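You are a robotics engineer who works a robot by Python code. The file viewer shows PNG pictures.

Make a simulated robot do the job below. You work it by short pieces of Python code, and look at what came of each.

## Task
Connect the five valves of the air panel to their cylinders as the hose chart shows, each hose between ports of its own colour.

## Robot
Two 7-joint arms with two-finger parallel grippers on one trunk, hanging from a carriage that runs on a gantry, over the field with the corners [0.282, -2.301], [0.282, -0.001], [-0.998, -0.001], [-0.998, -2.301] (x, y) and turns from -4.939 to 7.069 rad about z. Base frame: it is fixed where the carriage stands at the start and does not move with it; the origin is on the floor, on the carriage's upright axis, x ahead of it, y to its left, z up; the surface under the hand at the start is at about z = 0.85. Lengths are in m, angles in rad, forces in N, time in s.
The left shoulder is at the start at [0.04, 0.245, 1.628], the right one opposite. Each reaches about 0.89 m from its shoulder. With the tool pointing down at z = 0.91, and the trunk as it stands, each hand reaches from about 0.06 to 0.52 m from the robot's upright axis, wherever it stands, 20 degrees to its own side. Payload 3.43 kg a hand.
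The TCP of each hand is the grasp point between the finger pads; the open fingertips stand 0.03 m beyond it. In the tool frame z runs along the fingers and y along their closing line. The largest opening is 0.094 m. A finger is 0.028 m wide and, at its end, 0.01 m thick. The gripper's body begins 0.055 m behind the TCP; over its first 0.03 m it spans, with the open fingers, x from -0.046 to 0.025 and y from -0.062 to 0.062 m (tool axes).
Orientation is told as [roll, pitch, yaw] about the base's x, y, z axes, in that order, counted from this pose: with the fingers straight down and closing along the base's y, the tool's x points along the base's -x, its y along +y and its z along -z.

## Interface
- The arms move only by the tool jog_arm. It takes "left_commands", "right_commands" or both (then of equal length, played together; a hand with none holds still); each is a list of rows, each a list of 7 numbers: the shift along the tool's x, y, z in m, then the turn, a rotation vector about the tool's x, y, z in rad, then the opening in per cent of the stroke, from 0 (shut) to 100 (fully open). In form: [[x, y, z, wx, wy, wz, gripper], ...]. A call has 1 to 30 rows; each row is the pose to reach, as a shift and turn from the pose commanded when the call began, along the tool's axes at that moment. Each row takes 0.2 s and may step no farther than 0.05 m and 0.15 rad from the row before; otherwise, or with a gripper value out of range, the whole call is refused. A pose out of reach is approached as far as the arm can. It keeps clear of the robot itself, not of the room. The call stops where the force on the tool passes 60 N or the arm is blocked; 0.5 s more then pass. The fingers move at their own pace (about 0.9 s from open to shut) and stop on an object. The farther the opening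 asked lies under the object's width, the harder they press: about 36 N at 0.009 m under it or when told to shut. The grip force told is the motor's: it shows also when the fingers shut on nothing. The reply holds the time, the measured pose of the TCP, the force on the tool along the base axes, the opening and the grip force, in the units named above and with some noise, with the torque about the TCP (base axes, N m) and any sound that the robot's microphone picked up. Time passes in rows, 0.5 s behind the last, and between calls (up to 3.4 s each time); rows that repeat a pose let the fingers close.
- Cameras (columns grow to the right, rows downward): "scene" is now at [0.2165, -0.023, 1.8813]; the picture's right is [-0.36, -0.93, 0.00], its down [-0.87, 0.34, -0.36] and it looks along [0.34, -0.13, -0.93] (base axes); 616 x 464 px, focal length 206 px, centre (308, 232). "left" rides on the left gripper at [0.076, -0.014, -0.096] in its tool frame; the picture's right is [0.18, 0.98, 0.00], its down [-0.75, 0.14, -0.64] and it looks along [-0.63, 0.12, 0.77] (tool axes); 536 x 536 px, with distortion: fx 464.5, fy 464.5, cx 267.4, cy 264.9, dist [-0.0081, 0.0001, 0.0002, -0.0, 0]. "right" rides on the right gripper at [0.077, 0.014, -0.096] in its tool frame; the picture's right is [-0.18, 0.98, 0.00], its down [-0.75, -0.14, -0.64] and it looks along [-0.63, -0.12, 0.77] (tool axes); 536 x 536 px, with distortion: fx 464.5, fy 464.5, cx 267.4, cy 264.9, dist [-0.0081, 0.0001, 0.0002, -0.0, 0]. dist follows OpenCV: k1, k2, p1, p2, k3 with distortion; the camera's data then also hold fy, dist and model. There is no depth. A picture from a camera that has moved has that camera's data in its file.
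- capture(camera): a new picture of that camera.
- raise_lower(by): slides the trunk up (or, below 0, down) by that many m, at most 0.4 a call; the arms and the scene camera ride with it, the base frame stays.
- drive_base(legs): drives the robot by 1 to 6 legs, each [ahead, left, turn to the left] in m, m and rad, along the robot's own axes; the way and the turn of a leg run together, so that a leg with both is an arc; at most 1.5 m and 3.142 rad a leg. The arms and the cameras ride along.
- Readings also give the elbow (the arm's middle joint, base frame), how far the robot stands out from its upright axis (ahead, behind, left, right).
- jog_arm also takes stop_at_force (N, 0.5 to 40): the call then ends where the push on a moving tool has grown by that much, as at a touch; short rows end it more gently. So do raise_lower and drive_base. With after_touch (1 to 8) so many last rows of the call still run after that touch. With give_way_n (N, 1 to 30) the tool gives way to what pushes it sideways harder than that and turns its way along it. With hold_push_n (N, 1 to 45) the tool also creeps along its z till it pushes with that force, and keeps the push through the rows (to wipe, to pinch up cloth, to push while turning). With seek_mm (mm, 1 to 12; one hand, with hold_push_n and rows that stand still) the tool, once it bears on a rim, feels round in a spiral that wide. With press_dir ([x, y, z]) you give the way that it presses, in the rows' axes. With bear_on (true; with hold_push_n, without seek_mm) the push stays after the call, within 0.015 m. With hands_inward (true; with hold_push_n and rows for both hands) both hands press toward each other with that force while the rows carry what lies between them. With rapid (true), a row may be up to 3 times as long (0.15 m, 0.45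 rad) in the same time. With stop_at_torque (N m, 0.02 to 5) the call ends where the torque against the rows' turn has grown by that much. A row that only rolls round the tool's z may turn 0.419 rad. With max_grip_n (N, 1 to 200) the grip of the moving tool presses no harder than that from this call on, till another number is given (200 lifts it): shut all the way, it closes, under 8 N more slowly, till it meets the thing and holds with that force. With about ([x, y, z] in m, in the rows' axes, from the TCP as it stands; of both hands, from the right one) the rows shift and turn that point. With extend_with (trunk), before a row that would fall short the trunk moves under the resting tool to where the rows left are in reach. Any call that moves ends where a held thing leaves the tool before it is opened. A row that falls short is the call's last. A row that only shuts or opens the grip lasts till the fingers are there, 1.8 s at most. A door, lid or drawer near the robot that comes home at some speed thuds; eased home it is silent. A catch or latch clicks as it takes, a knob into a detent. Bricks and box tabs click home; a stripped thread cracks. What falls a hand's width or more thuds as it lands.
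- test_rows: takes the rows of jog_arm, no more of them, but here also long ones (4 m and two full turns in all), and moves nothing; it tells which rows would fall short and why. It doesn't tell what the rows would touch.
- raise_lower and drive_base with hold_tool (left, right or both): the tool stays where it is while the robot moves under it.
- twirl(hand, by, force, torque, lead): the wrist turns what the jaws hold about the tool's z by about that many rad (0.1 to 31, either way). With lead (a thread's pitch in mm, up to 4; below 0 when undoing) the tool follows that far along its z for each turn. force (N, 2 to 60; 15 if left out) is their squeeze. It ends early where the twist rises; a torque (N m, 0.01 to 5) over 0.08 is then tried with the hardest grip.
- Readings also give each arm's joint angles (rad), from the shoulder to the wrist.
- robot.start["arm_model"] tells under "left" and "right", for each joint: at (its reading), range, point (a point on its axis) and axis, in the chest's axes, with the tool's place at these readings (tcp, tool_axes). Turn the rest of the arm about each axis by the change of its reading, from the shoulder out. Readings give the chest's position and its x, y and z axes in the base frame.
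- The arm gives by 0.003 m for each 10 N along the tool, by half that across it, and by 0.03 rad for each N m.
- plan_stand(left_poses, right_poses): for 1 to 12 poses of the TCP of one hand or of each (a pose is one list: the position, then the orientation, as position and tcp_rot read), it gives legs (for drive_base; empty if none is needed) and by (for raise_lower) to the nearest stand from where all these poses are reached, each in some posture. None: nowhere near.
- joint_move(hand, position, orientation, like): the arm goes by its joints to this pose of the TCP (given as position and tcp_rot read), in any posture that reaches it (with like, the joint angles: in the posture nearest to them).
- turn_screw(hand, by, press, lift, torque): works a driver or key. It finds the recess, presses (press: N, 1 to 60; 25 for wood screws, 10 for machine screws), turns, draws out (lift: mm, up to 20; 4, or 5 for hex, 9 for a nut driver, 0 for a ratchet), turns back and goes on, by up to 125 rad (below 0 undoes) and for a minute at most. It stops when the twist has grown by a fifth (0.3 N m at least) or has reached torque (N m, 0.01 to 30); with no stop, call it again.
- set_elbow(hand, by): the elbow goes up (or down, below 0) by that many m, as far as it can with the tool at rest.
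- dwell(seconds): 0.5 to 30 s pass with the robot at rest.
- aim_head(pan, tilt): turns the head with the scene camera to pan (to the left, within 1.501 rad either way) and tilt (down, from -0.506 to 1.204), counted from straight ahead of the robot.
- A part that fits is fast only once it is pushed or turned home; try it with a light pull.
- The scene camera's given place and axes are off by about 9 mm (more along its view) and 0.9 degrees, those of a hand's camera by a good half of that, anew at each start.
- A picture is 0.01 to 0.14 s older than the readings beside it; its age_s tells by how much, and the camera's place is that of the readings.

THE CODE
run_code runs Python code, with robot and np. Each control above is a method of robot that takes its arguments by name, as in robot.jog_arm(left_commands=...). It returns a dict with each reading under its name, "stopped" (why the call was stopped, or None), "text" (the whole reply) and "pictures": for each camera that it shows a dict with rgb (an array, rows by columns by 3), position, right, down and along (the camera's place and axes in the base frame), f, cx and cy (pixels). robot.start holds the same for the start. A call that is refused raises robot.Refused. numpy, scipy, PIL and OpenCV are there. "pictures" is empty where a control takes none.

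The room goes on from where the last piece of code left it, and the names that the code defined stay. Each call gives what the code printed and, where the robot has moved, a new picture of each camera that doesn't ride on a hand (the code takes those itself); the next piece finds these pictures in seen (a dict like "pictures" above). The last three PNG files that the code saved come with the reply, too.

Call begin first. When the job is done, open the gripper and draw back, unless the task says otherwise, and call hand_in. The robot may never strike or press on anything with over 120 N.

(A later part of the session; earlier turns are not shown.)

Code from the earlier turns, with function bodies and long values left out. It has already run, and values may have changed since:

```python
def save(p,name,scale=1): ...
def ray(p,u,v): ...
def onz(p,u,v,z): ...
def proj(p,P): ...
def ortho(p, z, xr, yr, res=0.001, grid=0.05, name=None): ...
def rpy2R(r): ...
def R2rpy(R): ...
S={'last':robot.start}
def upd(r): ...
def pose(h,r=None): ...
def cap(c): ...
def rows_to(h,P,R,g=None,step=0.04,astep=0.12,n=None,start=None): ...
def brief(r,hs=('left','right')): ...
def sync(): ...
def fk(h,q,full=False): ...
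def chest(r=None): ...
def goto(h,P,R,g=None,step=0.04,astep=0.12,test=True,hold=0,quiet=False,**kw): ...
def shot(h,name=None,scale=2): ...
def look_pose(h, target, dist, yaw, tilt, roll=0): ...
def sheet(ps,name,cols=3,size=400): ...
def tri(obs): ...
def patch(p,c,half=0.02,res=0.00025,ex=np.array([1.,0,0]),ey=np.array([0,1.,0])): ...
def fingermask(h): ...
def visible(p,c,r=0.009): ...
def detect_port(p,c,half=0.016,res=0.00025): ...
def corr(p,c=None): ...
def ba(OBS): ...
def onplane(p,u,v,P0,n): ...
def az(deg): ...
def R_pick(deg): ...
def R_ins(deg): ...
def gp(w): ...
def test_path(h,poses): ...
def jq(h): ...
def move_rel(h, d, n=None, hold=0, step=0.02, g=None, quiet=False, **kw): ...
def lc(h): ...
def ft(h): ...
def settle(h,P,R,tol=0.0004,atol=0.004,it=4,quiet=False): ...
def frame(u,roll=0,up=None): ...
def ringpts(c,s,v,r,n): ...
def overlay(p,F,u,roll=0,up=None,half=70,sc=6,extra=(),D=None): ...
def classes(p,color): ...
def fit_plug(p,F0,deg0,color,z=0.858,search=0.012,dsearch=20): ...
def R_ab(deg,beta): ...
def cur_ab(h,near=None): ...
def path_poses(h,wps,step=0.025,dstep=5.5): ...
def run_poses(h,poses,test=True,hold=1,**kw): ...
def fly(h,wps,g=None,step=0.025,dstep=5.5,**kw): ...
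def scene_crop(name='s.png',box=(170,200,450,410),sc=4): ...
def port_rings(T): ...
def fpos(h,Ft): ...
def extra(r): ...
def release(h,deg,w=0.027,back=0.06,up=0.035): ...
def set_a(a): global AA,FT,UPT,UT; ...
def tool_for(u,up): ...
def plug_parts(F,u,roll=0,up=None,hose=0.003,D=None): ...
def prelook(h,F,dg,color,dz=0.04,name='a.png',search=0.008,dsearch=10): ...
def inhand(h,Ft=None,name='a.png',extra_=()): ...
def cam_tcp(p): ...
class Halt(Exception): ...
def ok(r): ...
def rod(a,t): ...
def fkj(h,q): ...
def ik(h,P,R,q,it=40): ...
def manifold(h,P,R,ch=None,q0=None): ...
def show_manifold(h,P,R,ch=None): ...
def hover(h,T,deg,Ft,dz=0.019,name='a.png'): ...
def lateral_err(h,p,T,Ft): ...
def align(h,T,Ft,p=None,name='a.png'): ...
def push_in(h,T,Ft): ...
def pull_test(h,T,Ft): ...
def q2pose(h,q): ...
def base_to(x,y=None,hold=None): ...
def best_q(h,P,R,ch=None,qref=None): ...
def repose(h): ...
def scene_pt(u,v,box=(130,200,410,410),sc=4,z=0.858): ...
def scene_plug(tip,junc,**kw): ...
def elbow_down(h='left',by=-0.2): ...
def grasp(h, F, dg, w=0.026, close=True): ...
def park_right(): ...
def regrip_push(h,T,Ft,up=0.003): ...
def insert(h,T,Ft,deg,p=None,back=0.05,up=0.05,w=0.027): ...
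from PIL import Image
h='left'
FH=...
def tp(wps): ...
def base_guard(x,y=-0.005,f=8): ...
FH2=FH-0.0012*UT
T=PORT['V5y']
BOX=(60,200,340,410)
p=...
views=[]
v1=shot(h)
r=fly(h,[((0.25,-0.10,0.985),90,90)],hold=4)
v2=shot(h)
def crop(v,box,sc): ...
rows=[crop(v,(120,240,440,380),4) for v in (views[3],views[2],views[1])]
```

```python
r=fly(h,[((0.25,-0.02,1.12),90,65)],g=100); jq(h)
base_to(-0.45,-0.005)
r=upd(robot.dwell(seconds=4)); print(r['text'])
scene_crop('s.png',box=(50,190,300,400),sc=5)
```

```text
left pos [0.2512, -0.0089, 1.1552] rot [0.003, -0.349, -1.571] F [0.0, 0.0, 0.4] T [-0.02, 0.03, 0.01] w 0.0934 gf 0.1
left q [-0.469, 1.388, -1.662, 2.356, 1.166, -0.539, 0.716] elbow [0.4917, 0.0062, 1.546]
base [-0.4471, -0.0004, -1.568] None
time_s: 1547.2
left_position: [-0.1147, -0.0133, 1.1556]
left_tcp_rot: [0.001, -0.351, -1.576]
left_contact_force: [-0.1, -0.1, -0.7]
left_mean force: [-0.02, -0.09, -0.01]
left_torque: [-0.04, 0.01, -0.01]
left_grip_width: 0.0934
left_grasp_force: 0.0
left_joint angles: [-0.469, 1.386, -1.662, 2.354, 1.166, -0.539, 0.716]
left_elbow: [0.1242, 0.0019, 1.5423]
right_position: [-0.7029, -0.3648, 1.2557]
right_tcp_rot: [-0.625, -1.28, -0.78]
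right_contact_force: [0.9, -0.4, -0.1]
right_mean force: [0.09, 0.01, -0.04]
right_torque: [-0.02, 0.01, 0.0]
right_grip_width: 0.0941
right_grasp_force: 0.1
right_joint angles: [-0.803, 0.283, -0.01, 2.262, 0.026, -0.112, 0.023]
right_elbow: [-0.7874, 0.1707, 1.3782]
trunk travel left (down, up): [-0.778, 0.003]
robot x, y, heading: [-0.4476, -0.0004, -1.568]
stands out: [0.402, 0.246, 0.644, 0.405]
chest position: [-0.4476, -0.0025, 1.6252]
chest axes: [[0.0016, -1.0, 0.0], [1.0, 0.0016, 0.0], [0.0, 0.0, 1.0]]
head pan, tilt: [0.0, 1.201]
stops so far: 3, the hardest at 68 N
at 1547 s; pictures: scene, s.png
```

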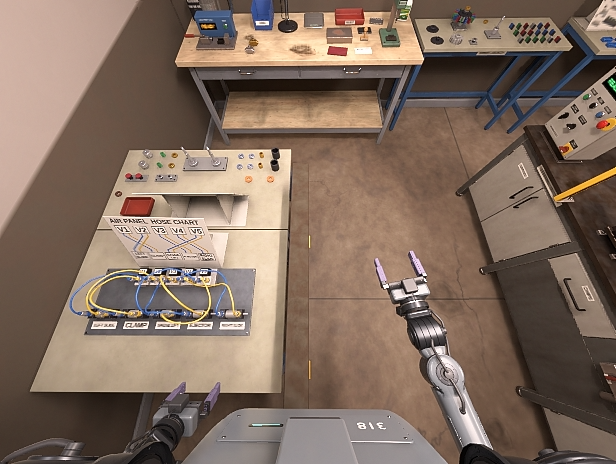

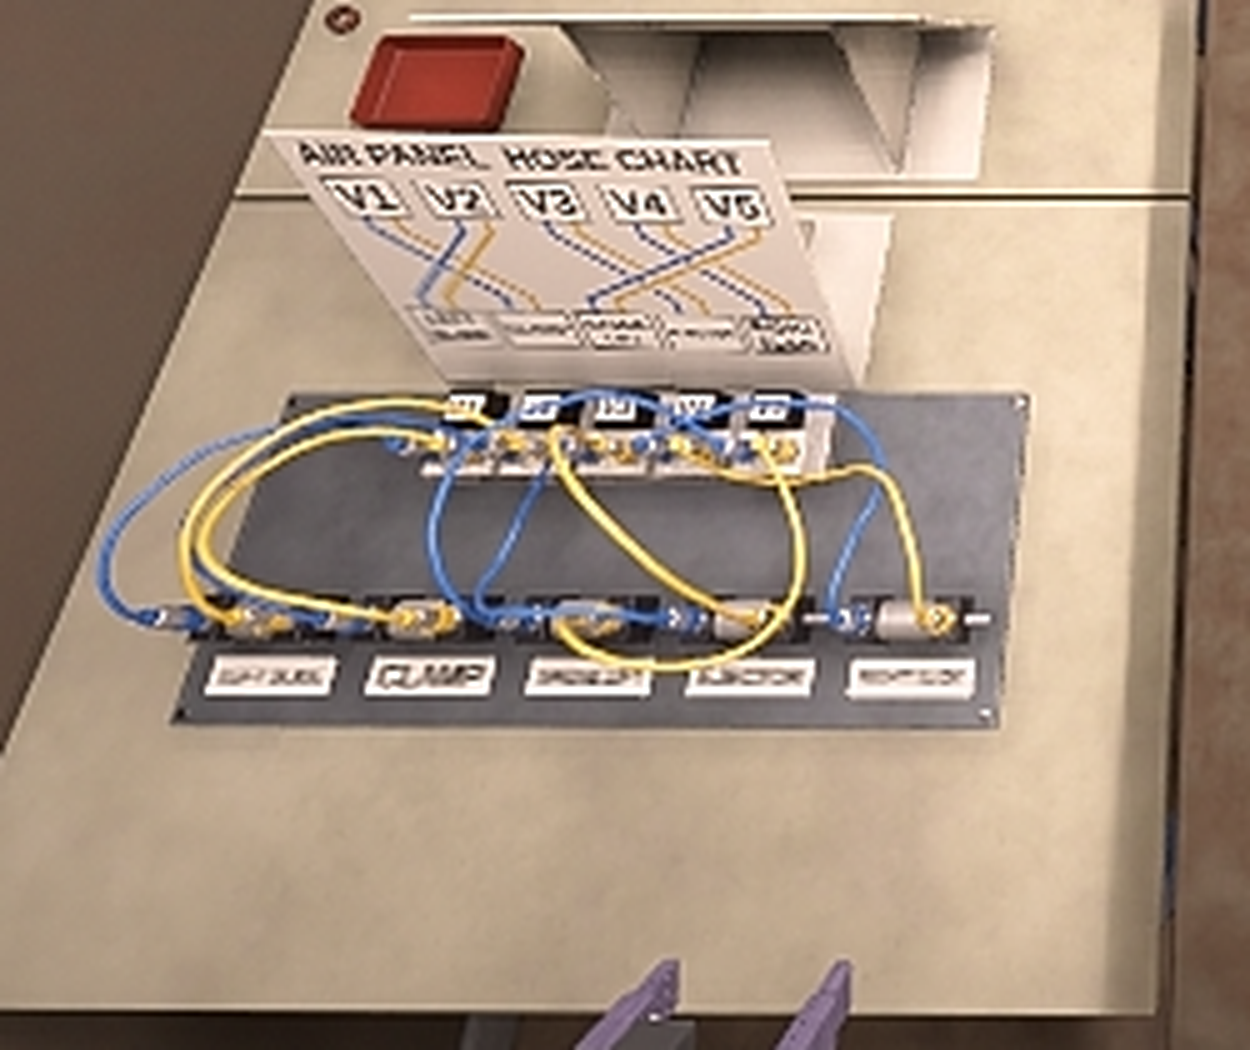

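Request:
hand_in()

```text
Handed in.
```

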